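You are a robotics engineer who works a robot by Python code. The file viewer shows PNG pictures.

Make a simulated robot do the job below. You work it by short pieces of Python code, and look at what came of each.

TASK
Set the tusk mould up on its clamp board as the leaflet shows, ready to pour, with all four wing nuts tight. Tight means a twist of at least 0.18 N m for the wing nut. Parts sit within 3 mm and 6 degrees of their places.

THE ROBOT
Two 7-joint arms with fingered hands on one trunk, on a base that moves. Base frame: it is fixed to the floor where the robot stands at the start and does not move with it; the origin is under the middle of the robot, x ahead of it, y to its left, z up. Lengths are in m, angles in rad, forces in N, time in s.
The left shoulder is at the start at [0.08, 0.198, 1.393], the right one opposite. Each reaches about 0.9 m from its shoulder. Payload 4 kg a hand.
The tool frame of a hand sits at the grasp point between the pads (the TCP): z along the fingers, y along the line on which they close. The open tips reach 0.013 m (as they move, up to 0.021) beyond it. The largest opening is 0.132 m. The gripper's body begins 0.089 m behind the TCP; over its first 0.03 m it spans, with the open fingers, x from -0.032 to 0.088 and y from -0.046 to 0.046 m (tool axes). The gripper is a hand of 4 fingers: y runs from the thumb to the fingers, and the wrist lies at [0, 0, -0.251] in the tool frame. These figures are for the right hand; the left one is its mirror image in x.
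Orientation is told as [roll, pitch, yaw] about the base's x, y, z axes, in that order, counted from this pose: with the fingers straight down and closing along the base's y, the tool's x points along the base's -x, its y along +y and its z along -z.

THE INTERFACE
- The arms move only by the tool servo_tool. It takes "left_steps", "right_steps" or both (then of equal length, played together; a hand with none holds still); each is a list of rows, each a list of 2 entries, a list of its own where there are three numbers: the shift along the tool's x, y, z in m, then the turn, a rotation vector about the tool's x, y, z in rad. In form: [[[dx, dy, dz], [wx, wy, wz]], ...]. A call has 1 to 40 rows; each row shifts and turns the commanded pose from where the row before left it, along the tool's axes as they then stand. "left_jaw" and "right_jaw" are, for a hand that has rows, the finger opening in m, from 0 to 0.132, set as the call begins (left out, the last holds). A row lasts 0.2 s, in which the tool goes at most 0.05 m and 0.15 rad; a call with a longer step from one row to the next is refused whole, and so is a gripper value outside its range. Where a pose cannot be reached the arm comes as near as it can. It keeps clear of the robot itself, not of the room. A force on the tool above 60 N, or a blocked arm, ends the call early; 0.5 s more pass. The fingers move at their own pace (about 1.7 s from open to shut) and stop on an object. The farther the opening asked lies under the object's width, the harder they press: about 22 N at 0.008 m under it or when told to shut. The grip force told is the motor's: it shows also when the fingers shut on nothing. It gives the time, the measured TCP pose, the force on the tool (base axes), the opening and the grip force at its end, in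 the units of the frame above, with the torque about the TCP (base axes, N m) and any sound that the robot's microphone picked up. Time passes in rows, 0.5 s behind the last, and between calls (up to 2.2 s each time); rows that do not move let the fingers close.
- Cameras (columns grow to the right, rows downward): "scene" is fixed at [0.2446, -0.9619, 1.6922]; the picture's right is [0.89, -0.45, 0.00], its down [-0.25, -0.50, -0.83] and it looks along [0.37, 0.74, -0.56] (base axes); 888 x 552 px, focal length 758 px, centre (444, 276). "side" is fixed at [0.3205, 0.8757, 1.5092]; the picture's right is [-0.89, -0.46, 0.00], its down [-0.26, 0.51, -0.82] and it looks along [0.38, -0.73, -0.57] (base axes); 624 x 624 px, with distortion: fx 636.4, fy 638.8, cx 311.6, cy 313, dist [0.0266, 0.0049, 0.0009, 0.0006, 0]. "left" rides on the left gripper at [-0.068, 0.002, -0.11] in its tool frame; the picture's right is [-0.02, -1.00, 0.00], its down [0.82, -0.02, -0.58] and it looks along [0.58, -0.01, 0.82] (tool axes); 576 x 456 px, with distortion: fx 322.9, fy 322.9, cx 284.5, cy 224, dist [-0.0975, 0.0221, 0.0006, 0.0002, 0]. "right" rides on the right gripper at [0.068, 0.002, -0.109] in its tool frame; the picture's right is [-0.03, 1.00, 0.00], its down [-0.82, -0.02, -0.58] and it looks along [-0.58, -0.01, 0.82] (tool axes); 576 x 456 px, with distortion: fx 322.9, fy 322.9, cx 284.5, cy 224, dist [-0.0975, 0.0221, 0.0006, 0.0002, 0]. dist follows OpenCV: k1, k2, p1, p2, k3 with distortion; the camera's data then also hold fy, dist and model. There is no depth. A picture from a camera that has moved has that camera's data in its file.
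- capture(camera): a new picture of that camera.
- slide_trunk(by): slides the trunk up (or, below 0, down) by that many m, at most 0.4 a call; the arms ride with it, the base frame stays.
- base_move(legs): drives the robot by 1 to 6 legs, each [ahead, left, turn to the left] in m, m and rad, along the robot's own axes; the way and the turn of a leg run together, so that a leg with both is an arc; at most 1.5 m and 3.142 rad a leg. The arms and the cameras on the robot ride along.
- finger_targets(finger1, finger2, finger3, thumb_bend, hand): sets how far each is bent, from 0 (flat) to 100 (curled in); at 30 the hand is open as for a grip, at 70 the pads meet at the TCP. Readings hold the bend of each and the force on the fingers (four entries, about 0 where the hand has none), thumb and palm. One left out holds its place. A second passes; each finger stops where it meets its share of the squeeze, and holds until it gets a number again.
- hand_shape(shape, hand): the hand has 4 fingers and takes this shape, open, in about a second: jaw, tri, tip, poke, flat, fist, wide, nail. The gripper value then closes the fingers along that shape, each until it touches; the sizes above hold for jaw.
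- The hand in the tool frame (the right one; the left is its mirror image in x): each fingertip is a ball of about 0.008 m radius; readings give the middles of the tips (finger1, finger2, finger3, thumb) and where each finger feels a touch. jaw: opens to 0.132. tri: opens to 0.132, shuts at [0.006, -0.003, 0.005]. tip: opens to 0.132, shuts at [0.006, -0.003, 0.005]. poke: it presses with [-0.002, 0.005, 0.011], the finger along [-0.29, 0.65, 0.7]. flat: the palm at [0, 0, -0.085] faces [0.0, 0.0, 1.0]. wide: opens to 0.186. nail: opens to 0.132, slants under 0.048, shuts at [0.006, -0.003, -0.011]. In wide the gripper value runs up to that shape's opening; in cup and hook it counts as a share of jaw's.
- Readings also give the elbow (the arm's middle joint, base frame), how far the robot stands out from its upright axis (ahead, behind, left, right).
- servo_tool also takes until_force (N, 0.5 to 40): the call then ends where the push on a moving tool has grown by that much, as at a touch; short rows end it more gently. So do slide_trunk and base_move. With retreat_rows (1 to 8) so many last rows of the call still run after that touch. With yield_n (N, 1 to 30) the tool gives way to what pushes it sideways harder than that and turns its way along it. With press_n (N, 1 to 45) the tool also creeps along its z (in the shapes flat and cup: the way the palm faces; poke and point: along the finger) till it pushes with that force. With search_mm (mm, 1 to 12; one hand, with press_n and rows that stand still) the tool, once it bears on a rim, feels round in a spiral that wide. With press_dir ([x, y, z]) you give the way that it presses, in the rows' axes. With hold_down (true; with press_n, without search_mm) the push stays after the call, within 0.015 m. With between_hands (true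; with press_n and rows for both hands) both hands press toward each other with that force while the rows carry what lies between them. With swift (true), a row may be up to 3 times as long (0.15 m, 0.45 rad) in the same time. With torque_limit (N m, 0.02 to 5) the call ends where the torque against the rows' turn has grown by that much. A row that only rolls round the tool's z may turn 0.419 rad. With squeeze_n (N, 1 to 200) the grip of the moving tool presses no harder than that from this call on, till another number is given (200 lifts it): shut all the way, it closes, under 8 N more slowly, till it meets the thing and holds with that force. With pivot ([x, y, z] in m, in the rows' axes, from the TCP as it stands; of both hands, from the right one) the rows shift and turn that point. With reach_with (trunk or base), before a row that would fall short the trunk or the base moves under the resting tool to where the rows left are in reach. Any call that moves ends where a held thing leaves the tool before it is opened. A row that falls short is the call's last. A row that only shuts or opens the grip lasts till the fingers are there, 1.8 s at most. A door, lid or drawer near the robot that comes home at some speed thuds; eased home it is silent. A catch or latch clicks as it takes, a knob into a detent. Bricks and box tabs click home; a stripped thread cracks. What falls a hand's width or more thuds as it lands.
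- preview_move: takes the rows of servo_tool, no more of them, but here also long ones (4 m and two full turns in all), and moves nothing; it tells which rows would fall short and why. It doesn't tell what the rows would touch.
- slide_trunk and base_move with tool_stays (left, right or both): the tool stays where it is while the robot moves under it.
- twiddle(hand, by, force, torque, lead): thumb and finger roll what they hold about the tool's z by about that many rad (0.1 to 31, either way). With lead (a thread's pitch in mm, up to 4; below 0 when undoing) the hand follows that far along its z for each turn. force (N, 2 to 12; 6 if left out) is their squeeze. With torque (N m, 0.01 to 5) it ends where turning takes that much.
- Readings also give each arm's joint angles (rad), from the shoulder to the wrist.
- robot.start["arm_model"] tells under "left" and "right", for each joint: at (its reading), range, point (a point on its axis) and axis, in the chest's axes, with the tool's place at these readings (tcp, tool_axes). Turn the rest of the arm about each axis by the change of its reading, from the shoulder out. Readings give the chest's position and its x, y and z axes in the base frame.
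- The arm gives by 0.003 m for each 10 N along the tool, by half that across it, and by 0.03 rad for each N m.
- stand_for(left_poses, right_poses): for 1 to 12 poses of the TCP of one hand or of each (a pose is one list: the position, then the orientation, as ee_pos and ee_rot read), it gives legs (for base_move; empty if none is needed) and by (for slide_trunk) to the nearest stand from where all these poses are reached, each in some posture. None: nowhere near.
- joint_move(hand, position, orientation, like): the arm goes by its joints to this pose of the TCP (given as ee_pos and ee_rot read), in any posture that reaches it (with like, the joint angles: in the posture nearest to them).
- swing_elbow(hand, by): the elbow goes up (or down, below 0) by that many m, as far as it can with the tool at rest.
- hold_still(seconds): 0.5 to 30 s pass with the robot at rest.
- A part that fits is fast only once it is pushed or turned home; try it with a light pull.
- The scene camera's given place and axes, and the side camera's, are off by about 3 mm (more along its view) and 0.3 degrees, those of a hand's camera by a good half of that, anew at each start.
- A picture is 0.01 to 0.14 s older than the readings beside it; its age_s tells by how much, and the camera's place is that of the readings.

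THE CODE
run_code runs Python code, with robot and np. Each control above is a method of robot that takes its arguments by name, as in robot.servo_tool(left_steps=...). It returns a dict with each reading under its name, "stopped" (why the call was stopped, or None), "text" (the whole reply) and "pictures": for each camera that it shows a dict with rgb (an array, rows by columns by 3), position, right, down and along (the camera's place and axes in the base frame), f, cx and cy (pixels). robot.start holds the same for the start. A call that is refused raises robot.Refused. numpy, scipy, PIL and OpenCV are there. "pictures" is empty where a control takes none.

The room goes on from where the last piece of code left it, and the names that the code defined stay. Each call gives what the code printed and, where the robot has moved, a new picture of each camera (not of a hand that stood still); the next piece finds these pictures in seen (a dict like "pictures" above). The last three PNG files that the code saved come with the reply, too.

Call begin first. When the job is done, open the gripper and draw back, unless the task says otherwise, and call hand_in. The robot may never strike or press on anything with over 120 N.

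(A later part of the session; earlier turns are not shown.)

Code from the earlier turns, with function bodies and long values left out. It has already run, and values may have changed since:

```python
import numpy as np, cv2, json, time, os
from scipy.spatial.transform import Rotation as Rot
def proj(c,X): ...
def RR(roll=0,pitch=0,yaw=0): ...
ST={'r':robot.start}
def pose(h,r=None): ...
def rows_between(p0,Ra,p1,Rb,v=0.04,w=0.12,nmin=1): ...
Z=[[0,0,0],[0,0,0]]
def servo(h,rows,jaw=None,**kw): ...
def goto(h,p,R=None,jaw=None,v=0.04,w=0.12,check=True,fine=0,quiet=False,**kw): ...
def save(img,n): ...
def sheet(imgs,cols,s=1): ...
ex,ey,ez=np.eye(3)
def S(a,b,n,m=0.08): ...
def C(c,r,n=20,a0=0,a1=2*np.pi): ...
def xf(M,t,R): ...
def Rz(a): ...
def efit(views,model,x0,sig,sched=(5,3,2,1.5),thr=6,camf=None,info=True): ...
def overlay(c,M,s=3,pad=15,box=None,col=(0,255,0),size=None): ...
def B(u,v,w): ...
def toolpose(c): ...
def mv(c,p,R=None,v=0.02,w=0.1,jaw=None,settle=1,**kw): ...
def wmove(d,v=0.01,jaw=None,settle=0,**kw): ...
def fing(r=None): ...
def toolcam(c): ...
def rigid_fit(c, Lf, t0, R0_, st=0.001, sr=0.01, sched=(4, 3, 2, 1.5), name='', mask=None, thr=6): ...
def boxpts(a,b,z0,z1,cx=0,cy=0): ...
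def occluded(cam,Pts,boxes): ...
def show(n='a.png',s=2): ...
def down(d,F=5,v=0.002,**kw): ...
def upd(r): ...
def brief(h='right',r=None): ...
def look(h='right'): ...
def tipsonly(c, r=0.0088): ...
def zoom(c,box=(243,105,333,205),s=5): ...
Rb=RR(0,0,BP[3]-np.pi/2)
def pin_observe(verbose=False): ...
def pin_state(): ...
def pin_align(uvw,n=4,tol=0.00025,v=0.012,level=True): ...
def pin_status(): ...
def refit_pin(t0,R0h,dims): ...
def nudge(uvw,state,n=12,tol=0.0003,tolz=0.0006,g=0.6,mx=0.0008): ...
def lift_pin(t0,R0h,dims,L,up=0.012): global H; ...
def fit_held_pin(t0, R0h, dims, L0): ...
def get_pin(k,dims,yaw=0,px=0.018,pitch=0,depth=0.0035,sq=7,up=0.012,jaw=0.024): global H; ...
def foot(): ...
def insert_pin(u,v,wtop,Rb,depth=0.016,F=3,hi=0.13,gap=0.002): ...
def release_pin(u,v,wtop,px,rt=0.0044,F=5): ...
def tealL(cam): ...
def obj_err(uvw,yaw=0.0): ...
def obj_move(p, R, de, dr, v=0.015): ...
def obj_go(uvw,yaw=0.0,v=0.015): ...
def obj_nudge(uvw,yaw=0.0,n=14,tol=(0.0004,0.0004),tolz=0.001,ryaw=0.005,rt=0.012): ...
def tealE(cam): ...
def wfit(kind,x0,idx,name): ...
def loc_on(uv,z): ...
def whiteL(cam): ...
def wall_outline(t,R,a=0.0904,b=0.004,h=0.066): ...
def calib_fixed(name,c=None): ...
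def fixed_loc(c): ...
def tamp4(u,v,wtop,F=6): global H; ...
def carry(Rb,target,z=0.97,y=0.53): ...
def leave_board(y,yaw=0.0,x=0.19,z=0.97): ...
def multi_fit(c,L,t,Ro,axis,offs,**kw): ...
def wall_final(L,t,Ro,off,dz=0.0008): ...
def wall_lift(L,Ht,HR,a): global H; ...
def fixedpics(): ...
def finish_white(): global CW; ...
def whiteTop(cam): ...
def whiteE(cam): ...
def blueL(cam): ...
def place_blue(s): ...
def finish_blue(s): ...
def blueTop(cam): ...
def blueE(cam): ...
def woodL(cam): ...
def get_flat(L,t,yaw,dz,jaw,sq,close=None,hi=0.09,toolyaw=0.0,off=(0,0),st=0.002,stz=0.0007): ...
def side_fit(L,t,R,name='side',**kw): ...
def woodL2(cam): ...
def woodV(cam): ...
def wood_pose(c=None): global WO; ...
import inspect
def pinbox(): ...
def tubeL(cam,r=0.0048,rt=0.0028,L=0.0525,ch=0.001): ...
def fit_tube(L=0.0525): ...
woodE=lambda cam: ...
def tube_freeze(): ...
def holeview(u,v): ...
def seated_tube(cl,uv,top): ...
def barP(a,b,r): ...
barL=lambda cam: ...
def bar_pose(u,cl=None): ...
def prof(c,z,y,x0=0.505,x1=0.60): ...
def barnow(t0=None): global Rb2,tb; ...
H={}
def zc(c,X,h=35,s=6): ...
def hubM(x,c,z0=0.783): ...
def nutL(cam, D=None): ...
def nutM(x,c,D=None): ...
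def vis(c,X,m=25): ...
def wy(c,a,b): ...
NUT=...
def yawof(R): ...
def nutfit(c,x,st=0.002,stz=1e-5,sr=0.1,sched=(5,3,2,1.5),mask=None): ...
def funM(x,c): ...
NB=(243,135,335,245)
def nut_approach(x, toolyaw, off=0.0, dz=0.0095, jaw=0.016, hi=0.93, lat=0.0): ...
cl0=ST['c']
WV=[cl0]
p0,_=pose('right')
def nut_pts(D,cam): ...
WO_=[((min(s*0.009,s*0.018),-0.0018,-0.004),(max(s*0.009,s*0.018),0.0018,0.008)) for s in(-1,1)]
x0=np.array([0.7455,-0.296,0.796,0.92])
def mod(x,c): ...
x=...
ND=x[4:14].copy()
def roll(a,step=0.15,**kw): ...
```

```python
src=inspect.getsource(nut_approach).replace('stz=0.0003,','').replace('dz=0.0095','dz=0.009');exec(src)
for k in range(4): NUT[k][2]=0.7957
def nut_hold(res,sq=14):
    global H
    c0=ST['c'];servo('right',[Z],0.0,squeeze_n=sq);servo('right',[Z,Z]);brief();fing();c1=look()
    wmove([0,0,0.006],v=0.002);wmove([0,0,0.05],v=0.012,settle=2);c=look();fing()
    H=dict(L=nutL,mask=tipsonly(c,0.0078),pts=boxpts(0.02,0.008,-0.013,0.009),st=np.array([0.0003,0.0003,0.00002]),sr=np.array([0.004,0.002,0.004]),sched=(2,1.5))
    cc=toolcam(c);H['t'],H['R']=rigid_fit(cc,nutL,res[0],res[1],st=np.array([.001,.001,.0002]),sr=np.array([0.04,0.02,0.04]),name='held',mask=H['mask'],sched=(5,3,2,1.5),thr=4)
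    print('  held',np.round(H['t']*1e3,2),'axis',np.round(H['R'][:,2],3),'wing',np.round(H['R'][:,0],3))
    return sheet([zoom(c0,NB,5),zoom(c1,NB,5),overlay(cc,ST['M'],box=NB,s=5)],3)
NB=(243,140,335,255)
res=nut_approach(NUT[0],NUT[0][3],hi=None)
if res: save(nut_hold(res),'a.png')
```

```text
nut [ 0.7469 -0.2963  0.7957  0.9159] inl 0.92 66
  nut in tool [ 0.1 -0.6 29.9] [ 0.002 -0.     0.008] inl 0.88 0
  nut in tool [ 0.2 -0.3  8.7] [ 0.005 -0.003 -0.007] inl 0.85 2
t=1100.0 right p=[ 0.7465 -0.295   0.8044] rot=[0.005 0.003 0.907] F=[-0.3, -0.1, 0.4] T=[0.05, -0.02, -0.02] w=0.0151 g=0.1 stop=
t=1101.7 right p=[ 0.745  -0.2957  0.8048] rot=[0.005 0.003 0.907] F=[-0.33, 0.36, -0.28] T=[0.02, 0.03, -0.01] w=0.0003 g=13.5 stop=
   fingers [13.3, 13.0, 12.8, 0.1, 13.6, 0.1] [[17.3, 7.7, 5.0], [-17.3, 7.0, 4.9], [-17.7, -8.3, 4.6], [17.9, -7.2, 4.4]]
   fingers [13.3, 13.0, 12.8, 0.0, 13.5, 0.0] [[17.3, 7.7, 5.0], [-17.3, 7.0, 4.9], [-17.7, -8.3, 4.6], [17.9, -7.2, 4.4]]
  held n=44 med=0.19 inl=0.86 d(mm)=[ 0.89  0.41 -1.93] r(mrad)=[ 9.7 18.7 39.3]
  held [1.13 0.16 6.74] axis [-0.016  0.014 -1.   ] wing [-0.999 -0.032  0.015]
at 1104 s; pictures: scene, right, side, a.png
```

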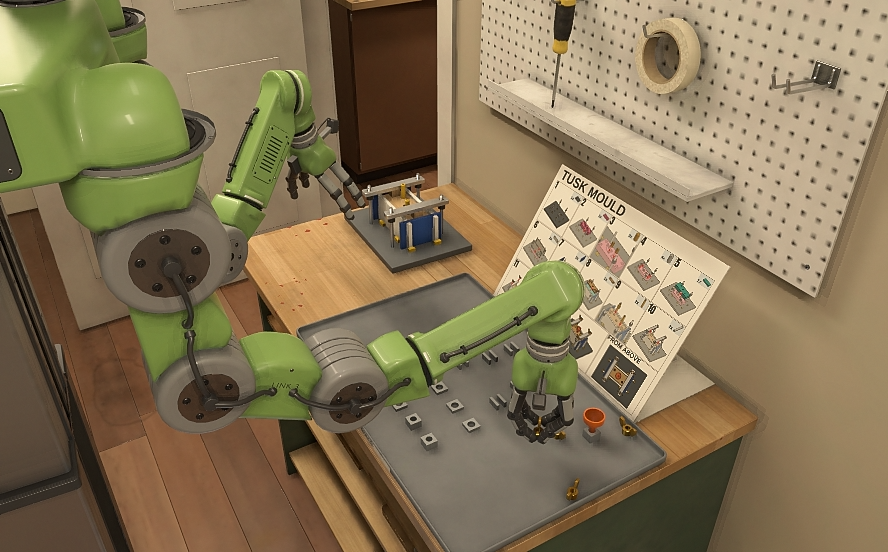

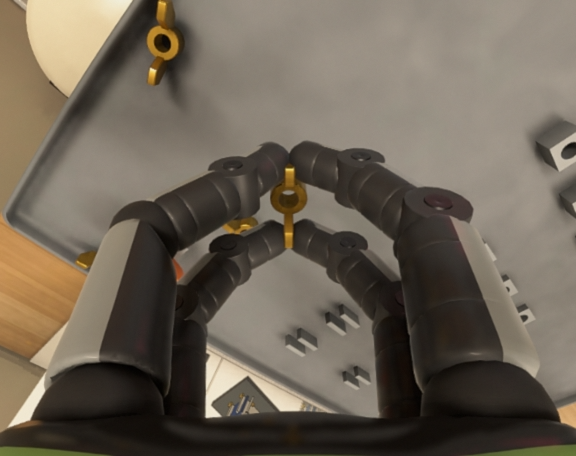

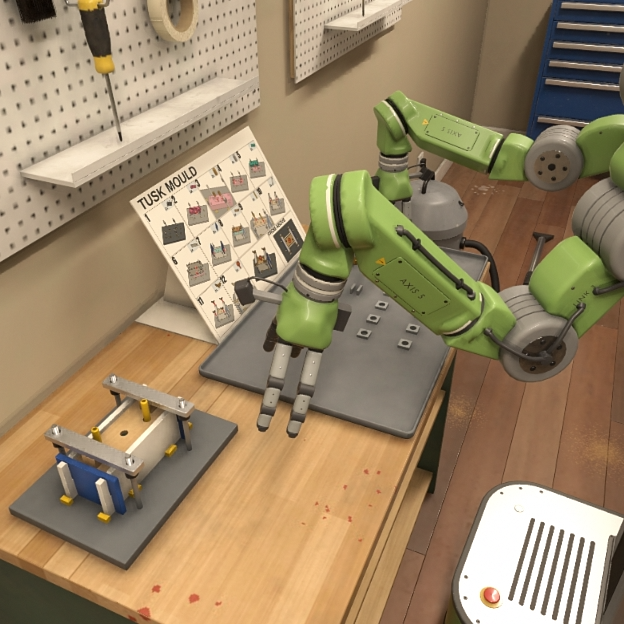

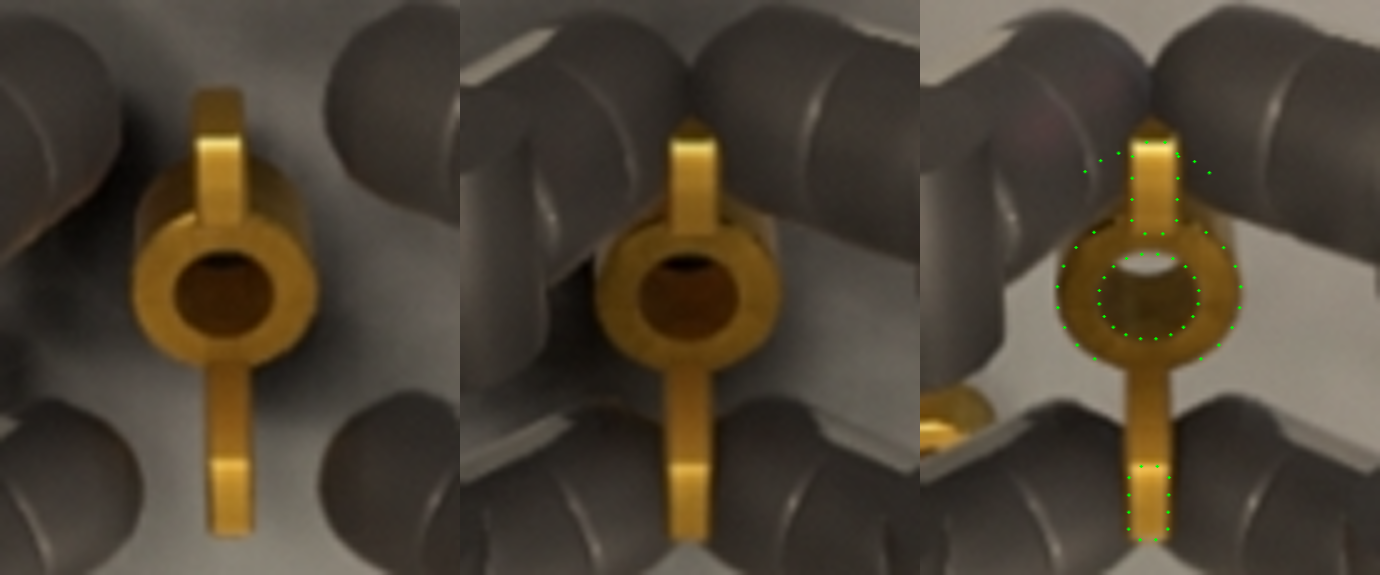

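```python
def nut_refit(z,c=None):
    c=c or look();cc=toolcam(c);R0h=Rot.from_rotvec([0,-np.pi,0]).as_matrix()
    t0=np.array([H['t'][0]-(z-H['t'][2])*0.58,H['t'][1],z])
    H['t'],H['R']=rigid_fit(cc,nutL,t0,R0h,st=np.array([.001,.001,0]),sr=np.array([0.04,0.003,0.04]),name='held',mask=H['mask'],sched=(4,3,2,1.5),thr=4)
    H.update(t0=H['t'].copy(),R0=H['R'].copy(),len=0.0124,st=np.array([0.0004,0.0004,0]),sr=np.array([0.01,0,0.02]),sched=(3,2,1.5),ref=c)
    print('  held',np.round(H['t']*1e3,2),'axis',np.round(H['R'][:,2],3),'wing',np.round(H['R'][:,0],3),'foot',np.round(foot()*1e3,2))
    return overlay(cc,ST['M'],box=NB,s=5)
i0=nut_refit(0.0083)
u,v=-0.058,0.062
carry(Rb,B(u,v,0.14)-Rb@foot(),z=0.99);print(ST['r']['right_joint angles'])
pin_align(np.array([u,v,0.115]),n=1,v=0.01,tol=1e-5)
pin_align(np.array([u,v,0.104]),n=1,v=0.005,level=False)
ok=nudge(np.array([u,v,0.1035]),pin_state,tol=0.0003,tolz=0.001);pin_status();show()
a,b=fixedpics()
def sidez(b,X,h=25,s=10):
    uu,vv=proj(b,X)[0];return zoom(b,(int(uu)-h,int(vv)-h,int(uu)+h,int(vv)+h),s)
save(sheet([i0,sidez(a,B(u,v,0.105)),sidez(b,B(u,v,0.105))],3),'b.png')
```

```text
held n=42 med=0.16 inl=0.79 d(mm)=[-0.18  0.01  0.  ] r(mrad)=[13.6  0.4 32.5]
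  held [0.04 0.17 8.3 ] axis [-0.001  0.014 -1.   ] wing [-0.999 -0.032  0.   ] foot [ 0.05 -0.   20.7 ]
base [0.2185, 0.5234, 0.004] chest [0.2225, 0.5207, 1.3332] None
[-0.079, 0.166, 1.002, 0.787, 2.119, 2.548, 0.606]
  foot err mm [ 0.11 -2.04 24.91] axis [25. -3.] n 164 inl 0.82 held 0.77 [ 0.02 -0.08  0.  ] F [-0.2, 0.2, 0.1]
  foot err mm [-0.7   2.29 -0.38] axis [-17.   4.] n 142 inl 0.84 held 0.79 [ 0.14 -0.13  0.  ] F [0.1, -0.3, -1.1]
  foot err mm [-0.81  2.32 10.83] axis [-13.   5.] n 142 inl 0.80 held 0.84 [ 0.14 -0.13  0.  ] F [0.1, -0.3, -1.1]
  foot err mm [ 0.1  -0.36  0.45] axis [-13.   4.] n 143 inl 0.87 held 0.81 [ 0.14 -0.14  0.  ] F [-0.4, 0.2, -1.2]
  nudge True [[0.1, -0.4, 1.0], [0.3, -0.3, 0.5], [0.3, -0.3, 0.5], [0.3, -0.3, 0.5], [-0.4, 0.4, 0.6], [-0.2, 0.6, 0.1], [-0.3, -0.0, 0.2], [-0.3, 0.0, 0.2], [-0.4, -0.0, 0.3], [1.0, -0.4, 0.4], [-0.4, -0.5, -0.2], [0.2, 0.0, 0.2]]
  foot [-57.84  62.02 103.63] axis [-13.   6.] F [-0.1, -0.3, 0.1] held 0.81
at 1122 s; pictures: scene, right, left, side, a.png, b.png
```

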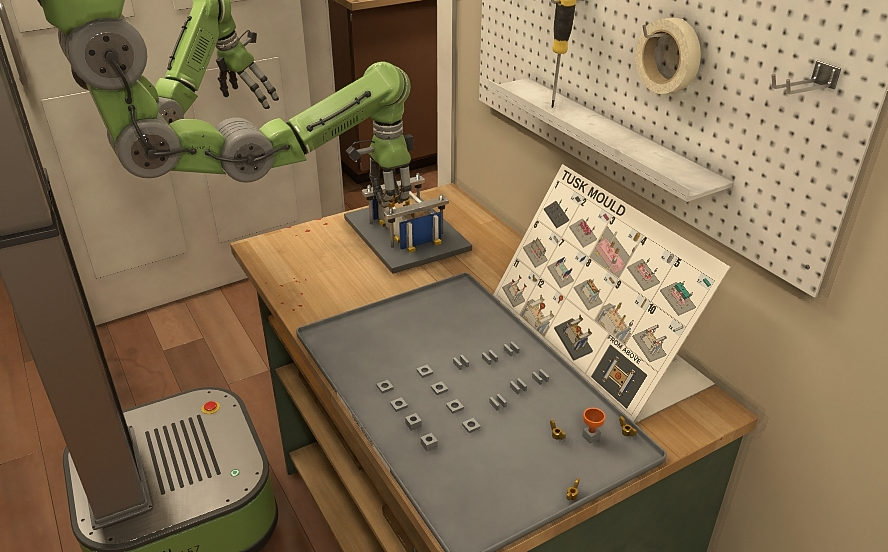

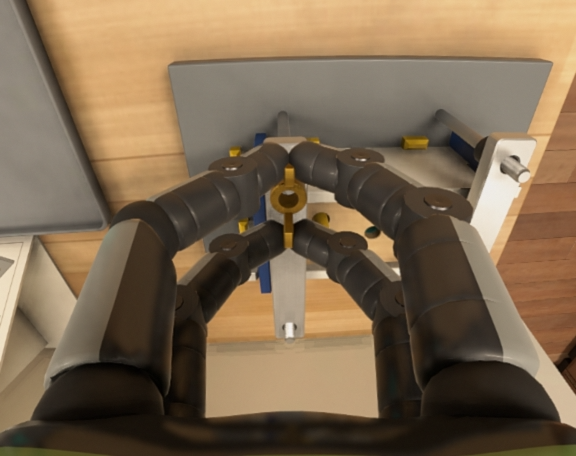

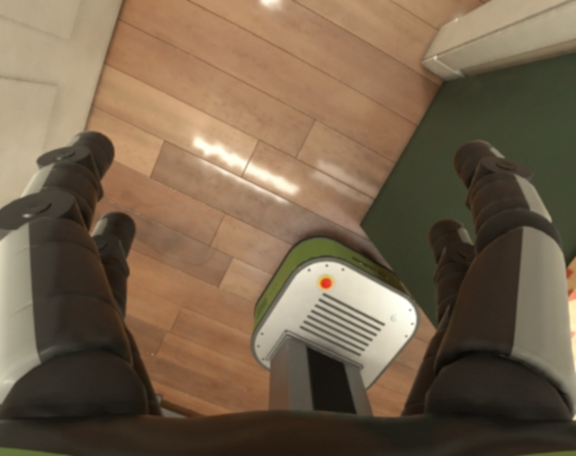

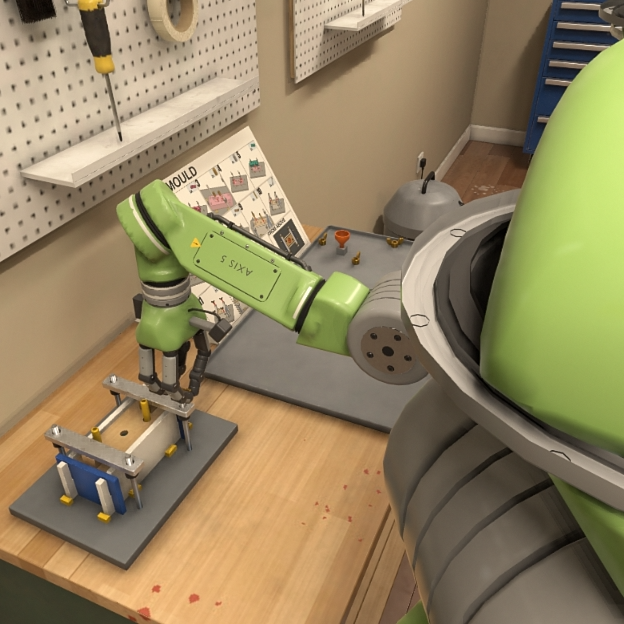

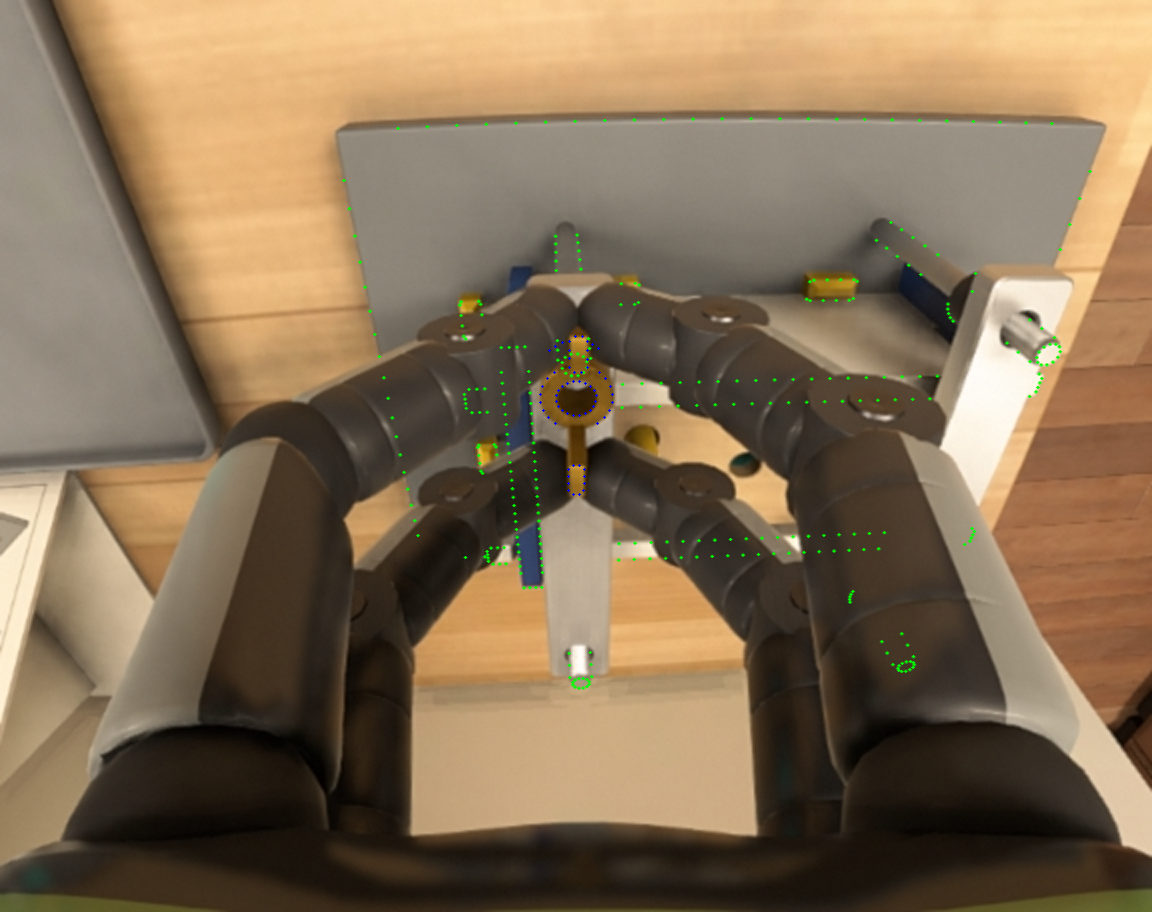

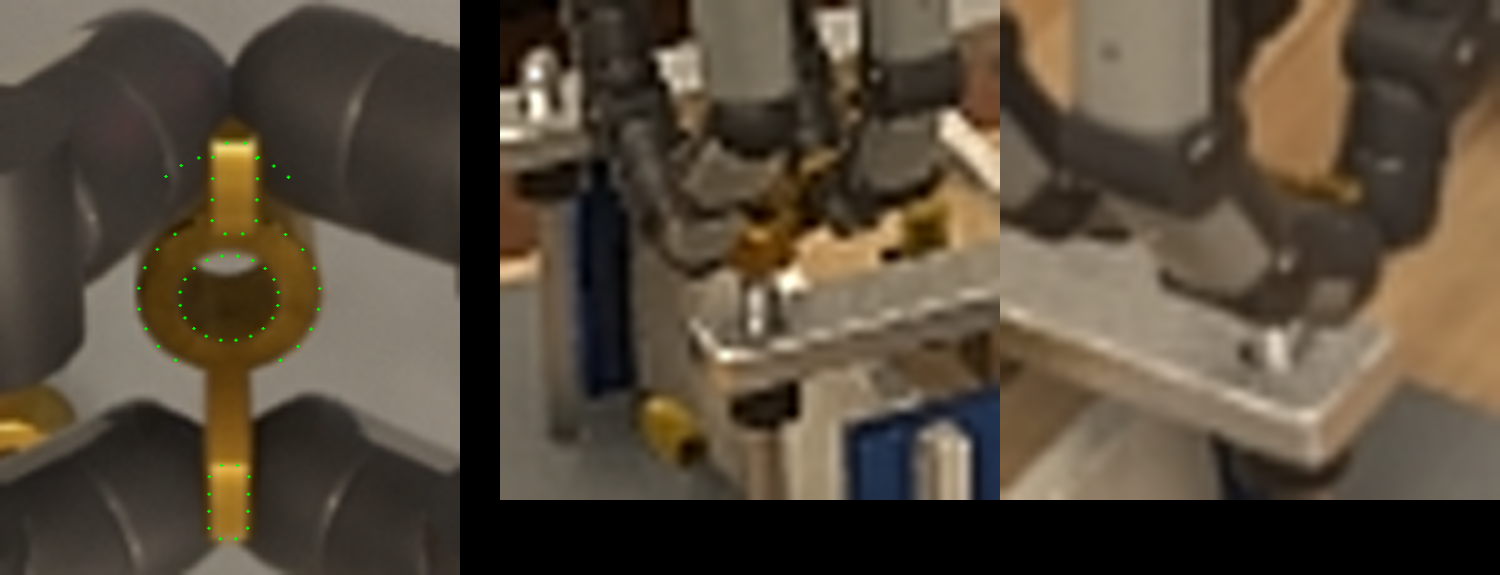

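```python
def tool_level(uvw,v=0.005):
    p,R,bot,ax=pin_state();Rd=Rot.from_rotvec(np.cross(R[:,2],-ez)).as_matrix()@R
    print('  tool tilt',np.round(R[:2,2]*1e3));mv((p,R),B(*uvw)-Rd@foot(),Rd,v=v)
tool_level((u,v,0.104));ok=nudge(np.array([u,v,0.103]),pin_state,tol=0.0003,tolz=0.001);pin_status();brief()
r=down(0.014,F=2.5,v=0.0008);b=pin_status();fing()
servo('right',[Z]*5,press_n=3);brief();b=pin_status()
a,b=fixedpics();save(sheet([zoom(ST['c'],NB,5),sidez(a,B(u,v,0.105)),sidez(b,B(u,v,0.105))],3),'b.png')
```

```text
tool tilt [ 6. 26.]
  nudge True [[0.6, 0.0, 1.0], [0.6, 0.2, 1.2], [-0.5, 0.0, 0.2], [-0.5, -0.0, 0.3], [0.6, -0.0, -0.2], [0.4, 0.2, -0.2], [-0.7, 0.0, 0.2], [-0.4, 0.2, -0.7], [0.9, 0.3, -0.3], [0.5, -0.2, 0.2], [-0.7, -0.4, 0.5], [-0.5, -0.3, 0.7], [-0.0, 0.0, -0.1]]
  foot [-58.02  62.04 102.89] axis [13. -9.] F [1.9, -1.1, -0.6] held 0.81
t=1129.3 right p=[0.7948 0.3679 0.9197] rot=[0.    0.005 0.028] F=[1.9, -1.1, -0.6] T=[0.01, 0.01, 0.01] w=0.0003 g=14.0 stop=
t=1132.7 right p=[0.7933 0.368  0.9106] rot=[0.    0.005 0.028] F=[1.1, -0.9, 0.2] T=[0.0, 0.02, 0.01] w=0.0003 g=14.4 stop=stopped in row 14 (right hand): the force on the tool changed by as much as
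  foot [-58.42  62.36  93.8 ] axis [11. -8.] F [1.1, -0.9, 0.2] held 0.84
   fingers [13.4, 12.7, 13.1, 0.0, 13.8, 0.1] [[17.9, 8.0, 4.7], [-17.9, 5.9, 4.9], [-17.7, -8.3, 4.6], [17.4, -7.5, 4.7]]
t=1133.8 right p=[0.7933 0.368  0.9104] rot=[0.    0.003 0.028] F=[0.51, -0.82, 2.72] T=[0.03, 0.0, -0.02] w=0.0003 g=13.6 stop=
  foot [-58.4   62.14  93.65] axis [15. -7.] F [0.0, -0.7, 3.7] held 0.86
at 1134 s; pictures: scene, right, side, b.png
```

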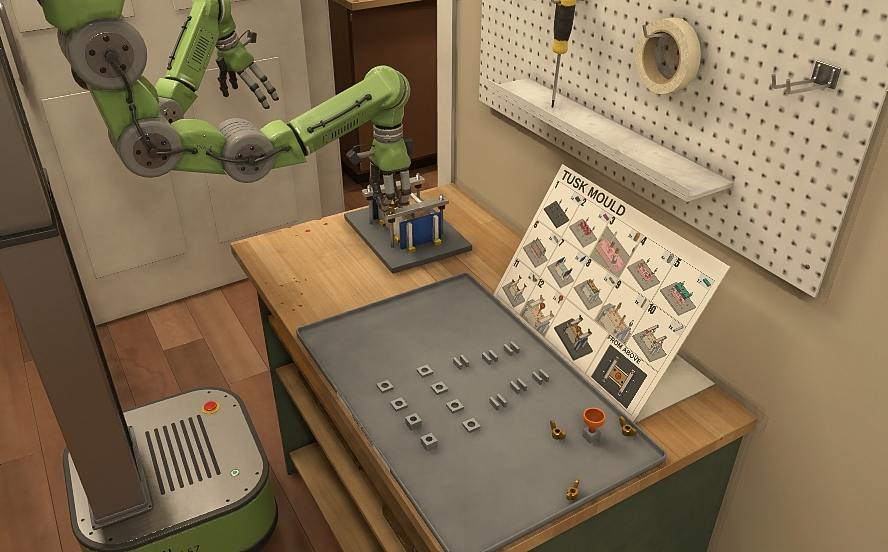

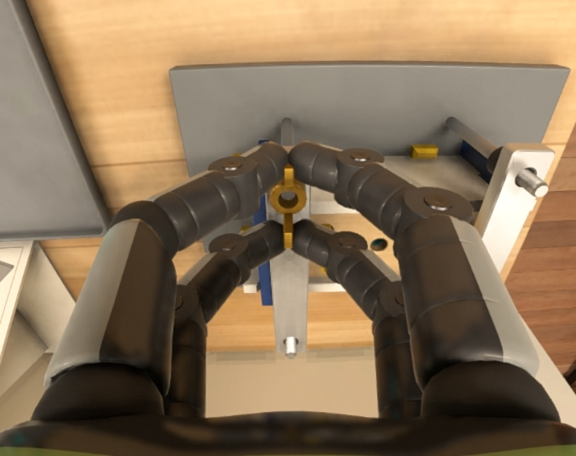

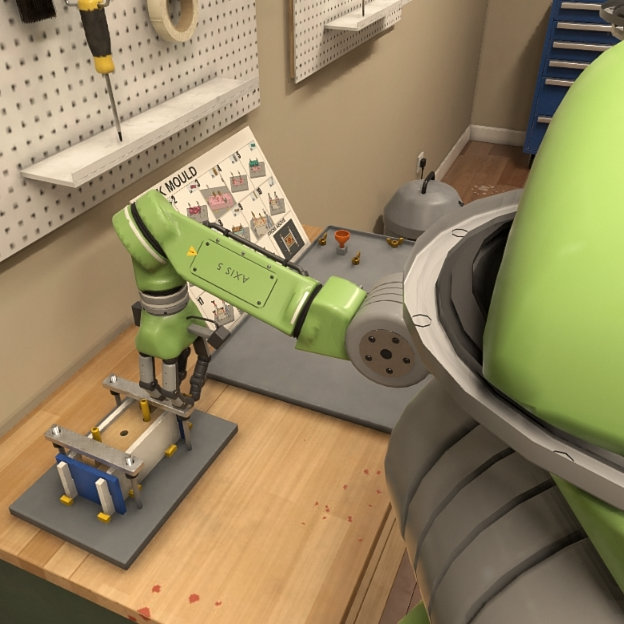

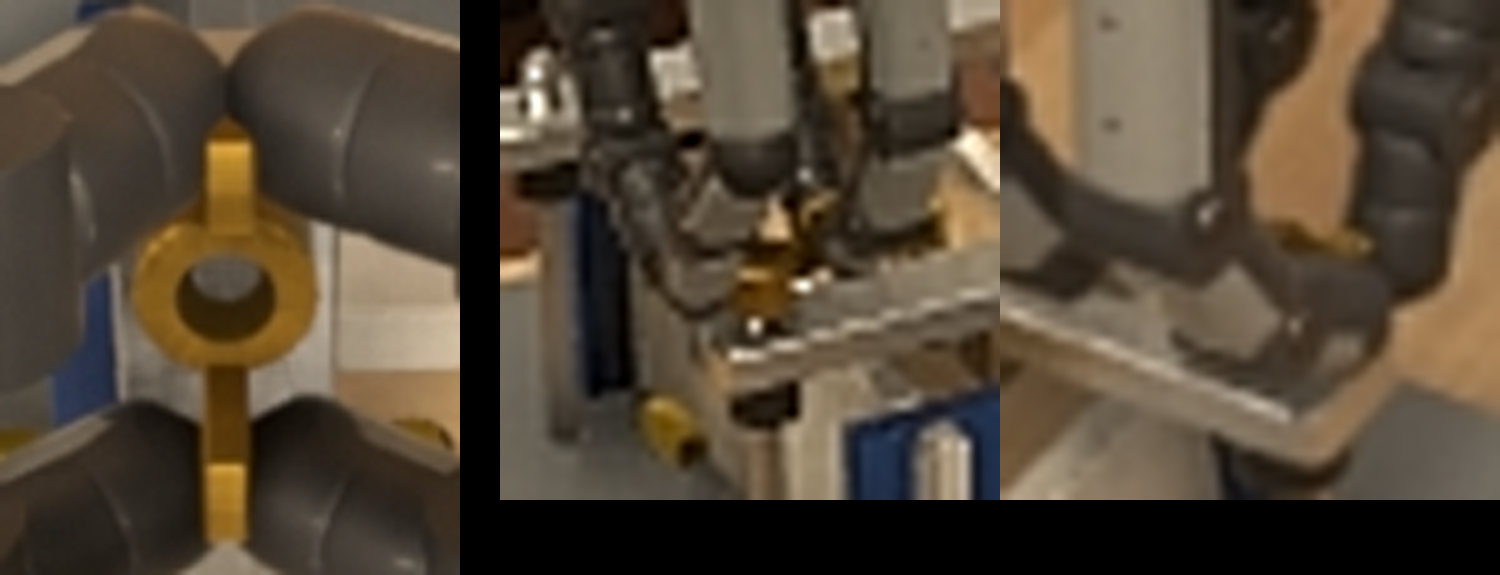

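```python
def tlog(tag=''):
    r=ST['r'];print(tag,'z=%.4f'%r['right_ee_pos'][2],'xy',r['right_ee_pos'][:2],'yaw %.3f'%r['right_ee_rot'][2],'j7 %.2f'%r['right_joint angles'][6],'F',r.get('right_mean force',r['right_ft_force']),'T',r['right_wrist_torque'],'fing',r['right_finger forces'][:5],(r['stopped'] or '')[:110],[s for s in r['text'].split('\n') if 'sound' in s.lower() or 'heard' in s.lower()][:1])
print(ST['r']['text'])
for a in(-1.3,-1.3):
    r=roll(a,0.15,press_n=2.5,torque_limit=0.12);tlog('back')
    if r['stopped']: break
if not r['stopped']:
    for a in(1.2,1.2,1.2,1.2):
        r=roll(a,0.15,press_n=2.5,torque_limit=0.12);tlog('fwd')
        if r['stopped']: break
b=pin_status();a,b=fixedpics();save(sheet([zoom(ST['c'],NB,5),sidez(a,B(u,v,0.105)),sidez(b,B(u,v,0.105))],3),'b.png')
```

```text
time: 1133.8
left_ee_pos: [0.6578, 0.9743, 0.9696]
left_ee_rot: [-0.005, -0.305, 0.506]
left_ft_force: [0.5, 0.4, 1.4]
left_mean force: [-0.03, -0.25, 0.04]
left_wrist_torque: [0.05, 0.0, -0.01]
left_grip_width: 0.132
left_grasp_force: 0.0
left_shape: jaw
left_bend: [30.0, 30.0, 30.0, 30.0]
left_finger forces: [0.0, 0.1, 0.0, 0.0, 0.0, 0.0]
left_fingertips: [[-0.0182, 0.0737, 0.0048], [0.0181, 0.0741, 0.0054], [0.0176, -0.0741, 0.0051], [-0.0185, -0.0741, 0.005]]
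left_joint angles: [0.634, 0.145, 0.251, 1.96, 1.927, 2.827, -2.941]
left_elbow: [0.3947, 0.7922, 1.0183]
right_ee_pos: [0.7933, 0.368, 0.9104]
right_ee_rot: [0.0, 0.003, 0.028]
right_ft_force: [0.0, -0.7, 3.7]
right_mean force: [0.51, -0.82, 2.72]
right_wrist_torque: [0.03, 0.0, -0.02]
right_grip_width: 0.0003
right_grasp_force: 13.6
right_shape: jaw
right_bend: [70.0, 71.0, 70.0, 70.0]
right_finger forces: [13.4, 12.9, 13.3, 0.0, 14.2, 0.0]
right_fingertips: [[0.0179, 0.008, 0.0047], [-0.0179, 0.0059, 0.0049], [-0.0177, -0.0083, 0.0046], [0.0174, -0.0075, 0.0047]]
right_touch: [[0.0186, 0.0012, 0.0051], [-0.0184, 0.0015, 0.0052], [-0.0193, -0.0026, 0.005], [0.0178, -0.0017, 0.004]]
right_joint angles: [-0.077, 0.178, 0.841, 0.86, 2.229, 2.407, 0.71]
right_elbow: [0.4938, 0.3404, 1.1026]
right joints allow a turn about the tool's z of: [2.443, -4.014]
trunk travel left (down, up): [-0.736, 0.104]
robot x, y, heading: [0.2185, 0.5234, 0.004]
stands out: [0.635, 0.275, 0.536, 0.275]
chest position: [0.2213, 0.523, 1.3271]
chest axes: [[1.0, 0.0081, -0.002], [-0.0081, 1.0, -0.0006], [0.002, 0.0006, 1.0]]
stops so far: 1
back z=0.9105 xy [0.7932, 0.3683] yaw 0.152 j7 0.59 F [1.5, -1.6, -0.3] T [-0.03, 0.0, -0.1] fing [13.9, 11.8, 14.2, 0.0, 12.4] stopped in row 3 (right hand): the torque grew by the amount asked; the commanded pose is now the measured one []
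  foot [-58.39  62.34  93.67] axis [ 7. -8.] F [1.5, -1.6, -0.3] held 0.81
at 1135 s; pictures: scene, right, side, b.png
```

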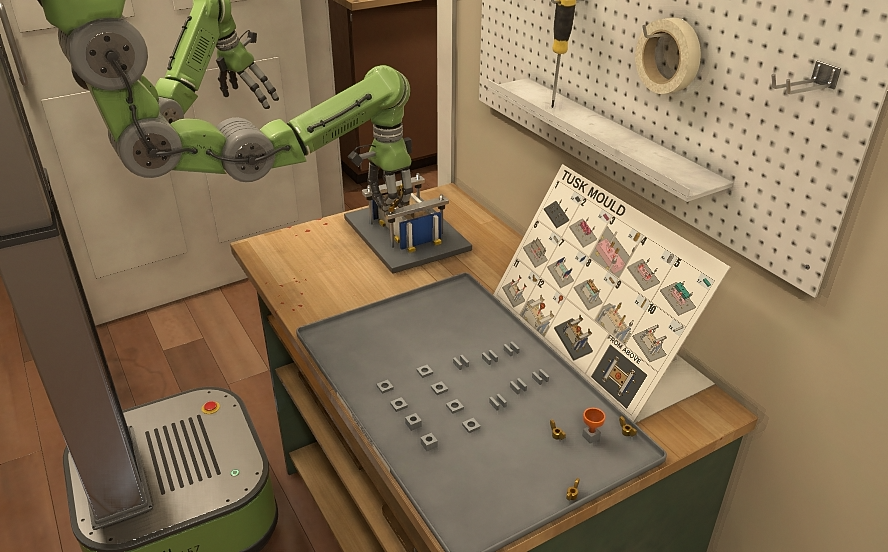

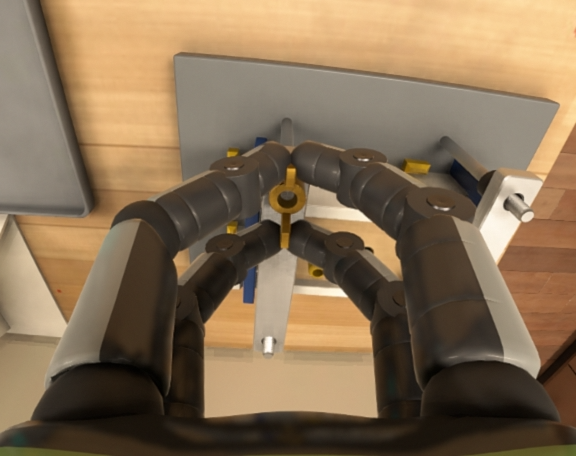

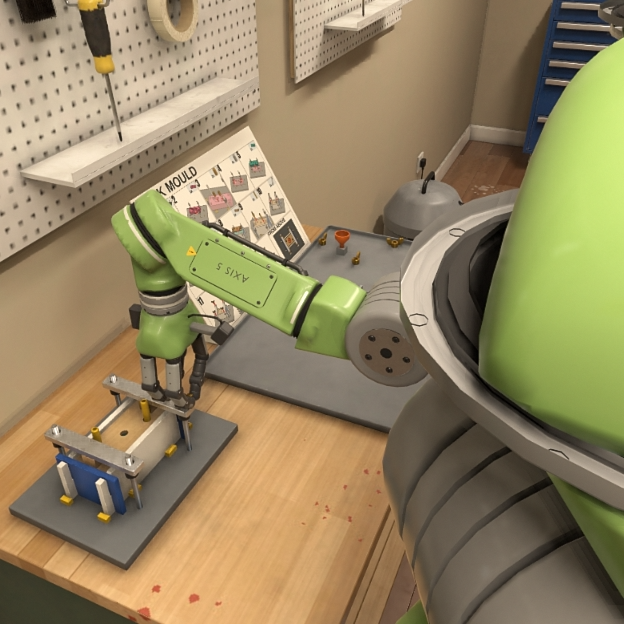

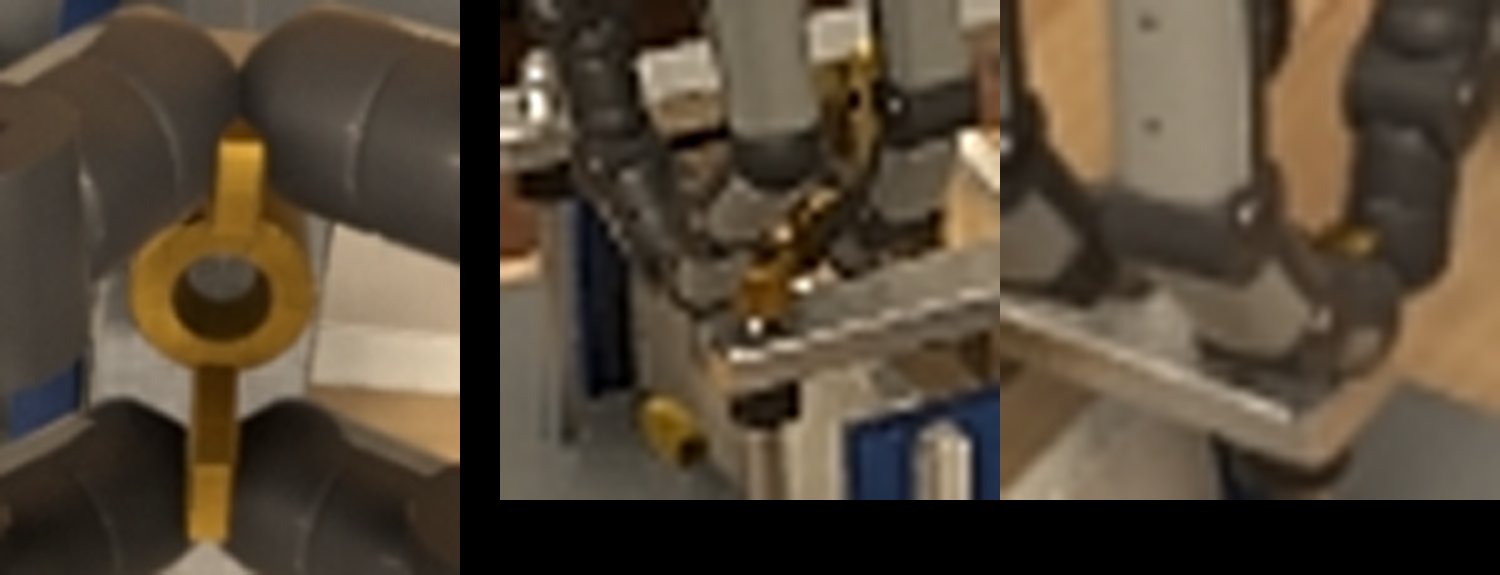

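```python
def tmean(n=6):
    T=[];F=[]
    for i in range(n):
        r=upd(robot.hold_still(seconds=0.5));T.append(r['right_wrist_torque']);F.append(r['right_mean force'] if 'right_mean force' in r else r['right_ft_force'])
    return np.mean(T,0),np.mean(F,0)
roll(0.11,0.06);tlog('neutral');print(tmean(4))
r=roll(0.6,0.06,press_n=2.5,torque_limit=0.12);tlog('fwd')
b=pin_status();print(H['R'][:,0]);a,b=fixedpics();save(sheet([zoom(ST['c'],NB,5),sidez(a,B(u,v,0.105)),sidez(b,B(u,v,0.105))],3),'b.png')
```

```text
neutral z=0.9106 xy [0.7933, 0.3681] yaw 0.047 j7 0.69 F [0.9, -0.9, -1.7] T [-0.04, 0.0, 0.01] fing [12.3, 12.8, 12.5, 0.0, 13.6]  []
(array([-0.0125, -0.04  ,  0.0325]), array([ 0.895 , -0.6725, -0.97  ]))
fwd z=0.9102 xy [0.7935, 0.3681] yaw -0.551 j7 1.25 F [0.4, -1.2, 2.0] T [0.02, -0.03, 0.01] fing [12.4, 13.4, 13.1, 0.1, 13.3]  []
  foot [-58.4   62.24  93.46] axis [-3. -4.] F [0.4, -1.2, 2.0] held 0.79
[-0.999  -0.0451  0.0008]
at 1140 s; pictures: scene, right, side, b.png
```

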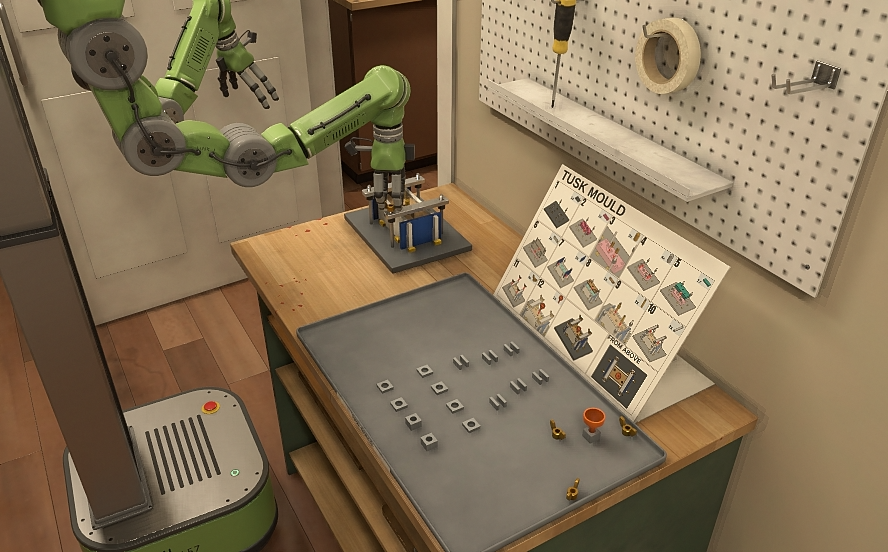

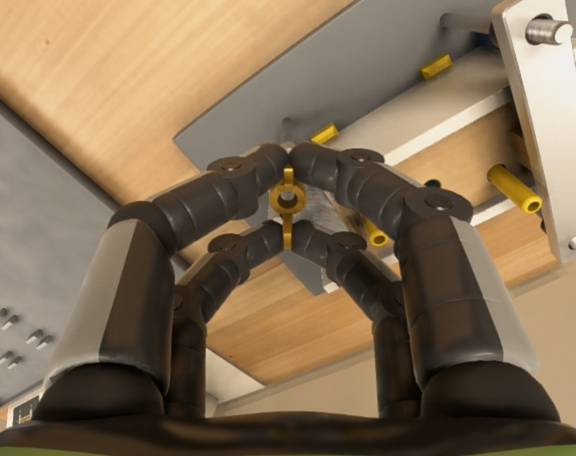

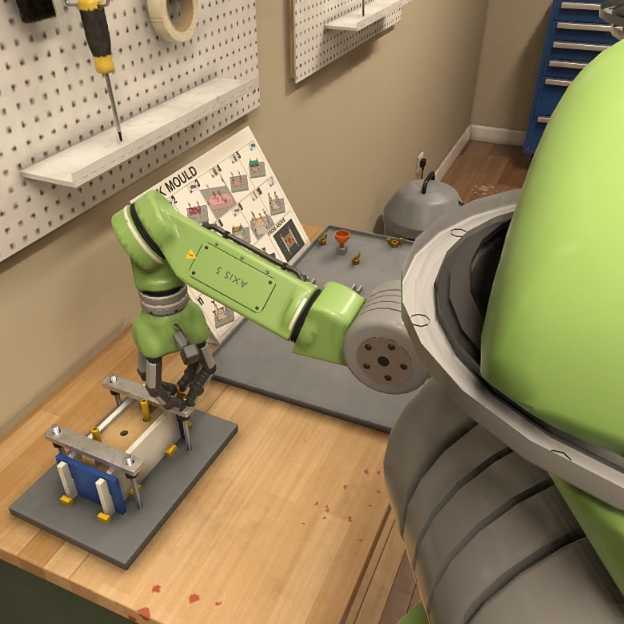

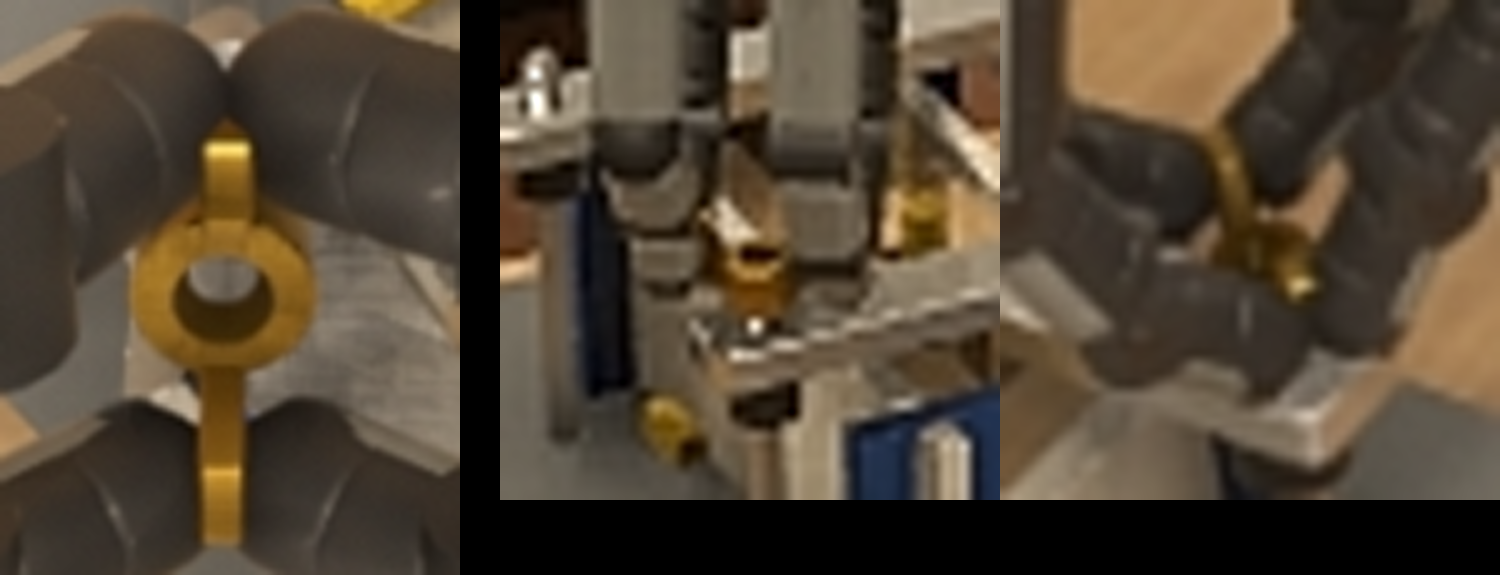

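```python
def j7(): return ST['r']['right_joint angles'][6]
def nut_world():
    # the held nut in the robot's own (read) frame
    c=look();cc=toolcam(c);t,Rq=rigid_fit(cc,nutL,H['t0'],H['R0'],st=np.array([0.0005,0.0005,0]),sr=np.array([0.01,0,0.05]),mask=H['mask'],sched=(4,3,2,1.5),thr=4)
    p,R=toolpose(c);return np.r_[p+R@t,yawof(R@Rq)]
def nut_center(x,h,tol=0.0005,n=6):
    for i in range(n):
        c=look();x=nutfit(c,x,mask=tipsonly(c),sr=0.05,sched=(5,3,2,1.5));p,R=toolpose(c)
        yt=yawof(-R);dy=(x[3]-yt+np.pi/2)%np.pi-np.pi/2;Rt=RR(0,0,yt+dy)
        e=x[:3]+[0,0,h]-p;er=Rot.from_matrix(R.T@Rt).as_rotvec()
        if (np.abs(e).max()<tol and np.abs(er).max()<0.02) or i==n-1: break
        g=0.9 if np.abs(e).max()>0.002 else 0.6
        servo('right',rows_between(p,R,p+g*e,R@Rot.from_rotvec(g*er).as_matrix(),0.004,0.1)+[Z])
    ST['c']=c;ST['ne']=(np.round(R.T@(x[:3]-p)*1e3,1),np.round(er,3),round(ST['fit']['inl'],2),i);return x,R.T@(x[:3]-p),R.T@Rz(x[3])
def regrip(x,back=np.pi,sq=14):
    servo('right',[Z,Z],0.016);wmove([0,0,0.023],v=0.006)
    if back: roll(-back,0.3)
    servo('right',[Z]);return engage(x,sq)
def engage(x,sq=14):
    global H
    x,t,Rq=nut_center(x,0.031,tol=0.001,n=4);e0=ST['ne']
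    if e0[2]<0.5 or np.abs(t[:2]).max()>0.002 or abs(e0[1][2])>0.08: raise RuntimeError('not centred %s'%(e0,))
    r=down(t[2]-0.009,F=2.5,v=0.004)
    if r['stopped']: raise RuntimeError('touched on the way down')
    servo('right',[Z]);x,t,Rq=nut_center(x,0.009)
    servo('right',[Z],0.0,squeeze_n=sq);servo('right',[Z,Z]);c=look()
    if Rq[0,0]>0: Rq=Rq@Rz(np.pi)
    H.update(L=nutL,t=t,R=Rq,t0=t.copy(),R0=Rq.copy(),mask=tipsonly(c,0.0078),len=0.0124,pts=boxpts(0.02,0.008,-0.013,0.009),st=np.array([0.0004,0.0004,0]),sr=np.array([0.01,0,0.02]),sched=(3,2,1.5));print('  regrip',e0,ST['ne']);return x
r=roll(1.25,0.15,press_n=2.5,torque_limit=0.12);tlog('fwd');pin_status()
wmove([0,0,0.0012],v=0.0006,settle=3);tlog('pull');wmove([0,0,-0.001],v=0.0006,settle=1)
x=nut_world();print(x)
x=regrip(x);tlog('regripped');pin_status();i0=zoom(ST['c'],NB,5)
for a in(1.57,1.57):
    r=roll(a,0.15,press_n=2.5,torque_limit=0.12);tlog('fwd');pin_status()
    if r['stopped']: break
a,b=fixedpics();save(sheet([i0,zoom(ST['c'],NB,5),sidez(a,B(u,v,0.105)),sidez(b,B(u,v,0.105))],4),'b.png')
```

```text
fwd z=0.9091 xy [0.7934, 0.3671] yaw -1.806 j7 2.40 F [0.6, -2.0, 2.2] T [0.0, 0.0, 0.03] fing [12.9, 14.0, 13.2, 0.0, 12.9]  []
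  foot [-57.82  62.45  92.89] axis [ -4. -27.] F [0.6, -2.0, 2.2] held 0.95
pull z=0.9094 xy [0.7934, 0.3672] yaw -1.804 j7 2.40 F [0.17, -2.54, -1.59] T [0.0, 0.0, 0.0] fing [12.9, 13.5, 13.1, 0.1, 12.3]  []
[ 0.7932  0.3672  0.9013 -1.8192]
t=1153.8 right p=[0.7956 0.3682 0.91  ] rot=[ 0.    -0.003  1.318] F=[0.1, 0.4, -0.1] T=[0.0, 0.02, 0.01] w=0.0172 g=0.0 stop=
  regrip (array([-0. , -0.2, 31.5]), array([0.001, 0.004, 0.002]), np.float64(0.77), 2) (array([0.3, 0.2, 9.1]), array([0.003, 0.001, 0.   ]), np.float64(0.79), 3)
regripped z=0.9109 xy [0.7939, 0.3676] yaw 1.308 j7 -0.48 F [0.45, 0.24, -0.11] T [0.04, 0.04, -0.01] fing [11.4, 11.6, 12.6, 0.0, 11.5]  []
  foot [-57.24  61.84  92.  ] axis [-2. -4.] F [0.6, 0.9, -2.6] held 0.78
fwd z=0.9091 xy [0.7942, 0.3673] yaw -0.266 j7 1.00 F [0.7, -1.9, 3.0] T [0.0, -0.02, 0.01] fing [12.2, 12.9, 12.9, 0.0, 13.6]  []
  foot [-58.67  61.11  91.86] axis [10. -6.] F [0.7, -1.9, 3.0] held 0.67
fwd z=0.9090 xy [0.7932, 0.3683] yaw -1.839 j7 2.46 F [-0.6, -3.0, 2.8] T [-0.05, -0.04, 0.03] fing [12.5, 13.4, 12.4, 0.0, 13.2]  []
  foot [-58.6   62.64  90.86] axis [ -8. -24.] F [-0.6, -3.0, 2.8] held 0.90
at 1164 s; pictures: scene, right, side, b.png
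```

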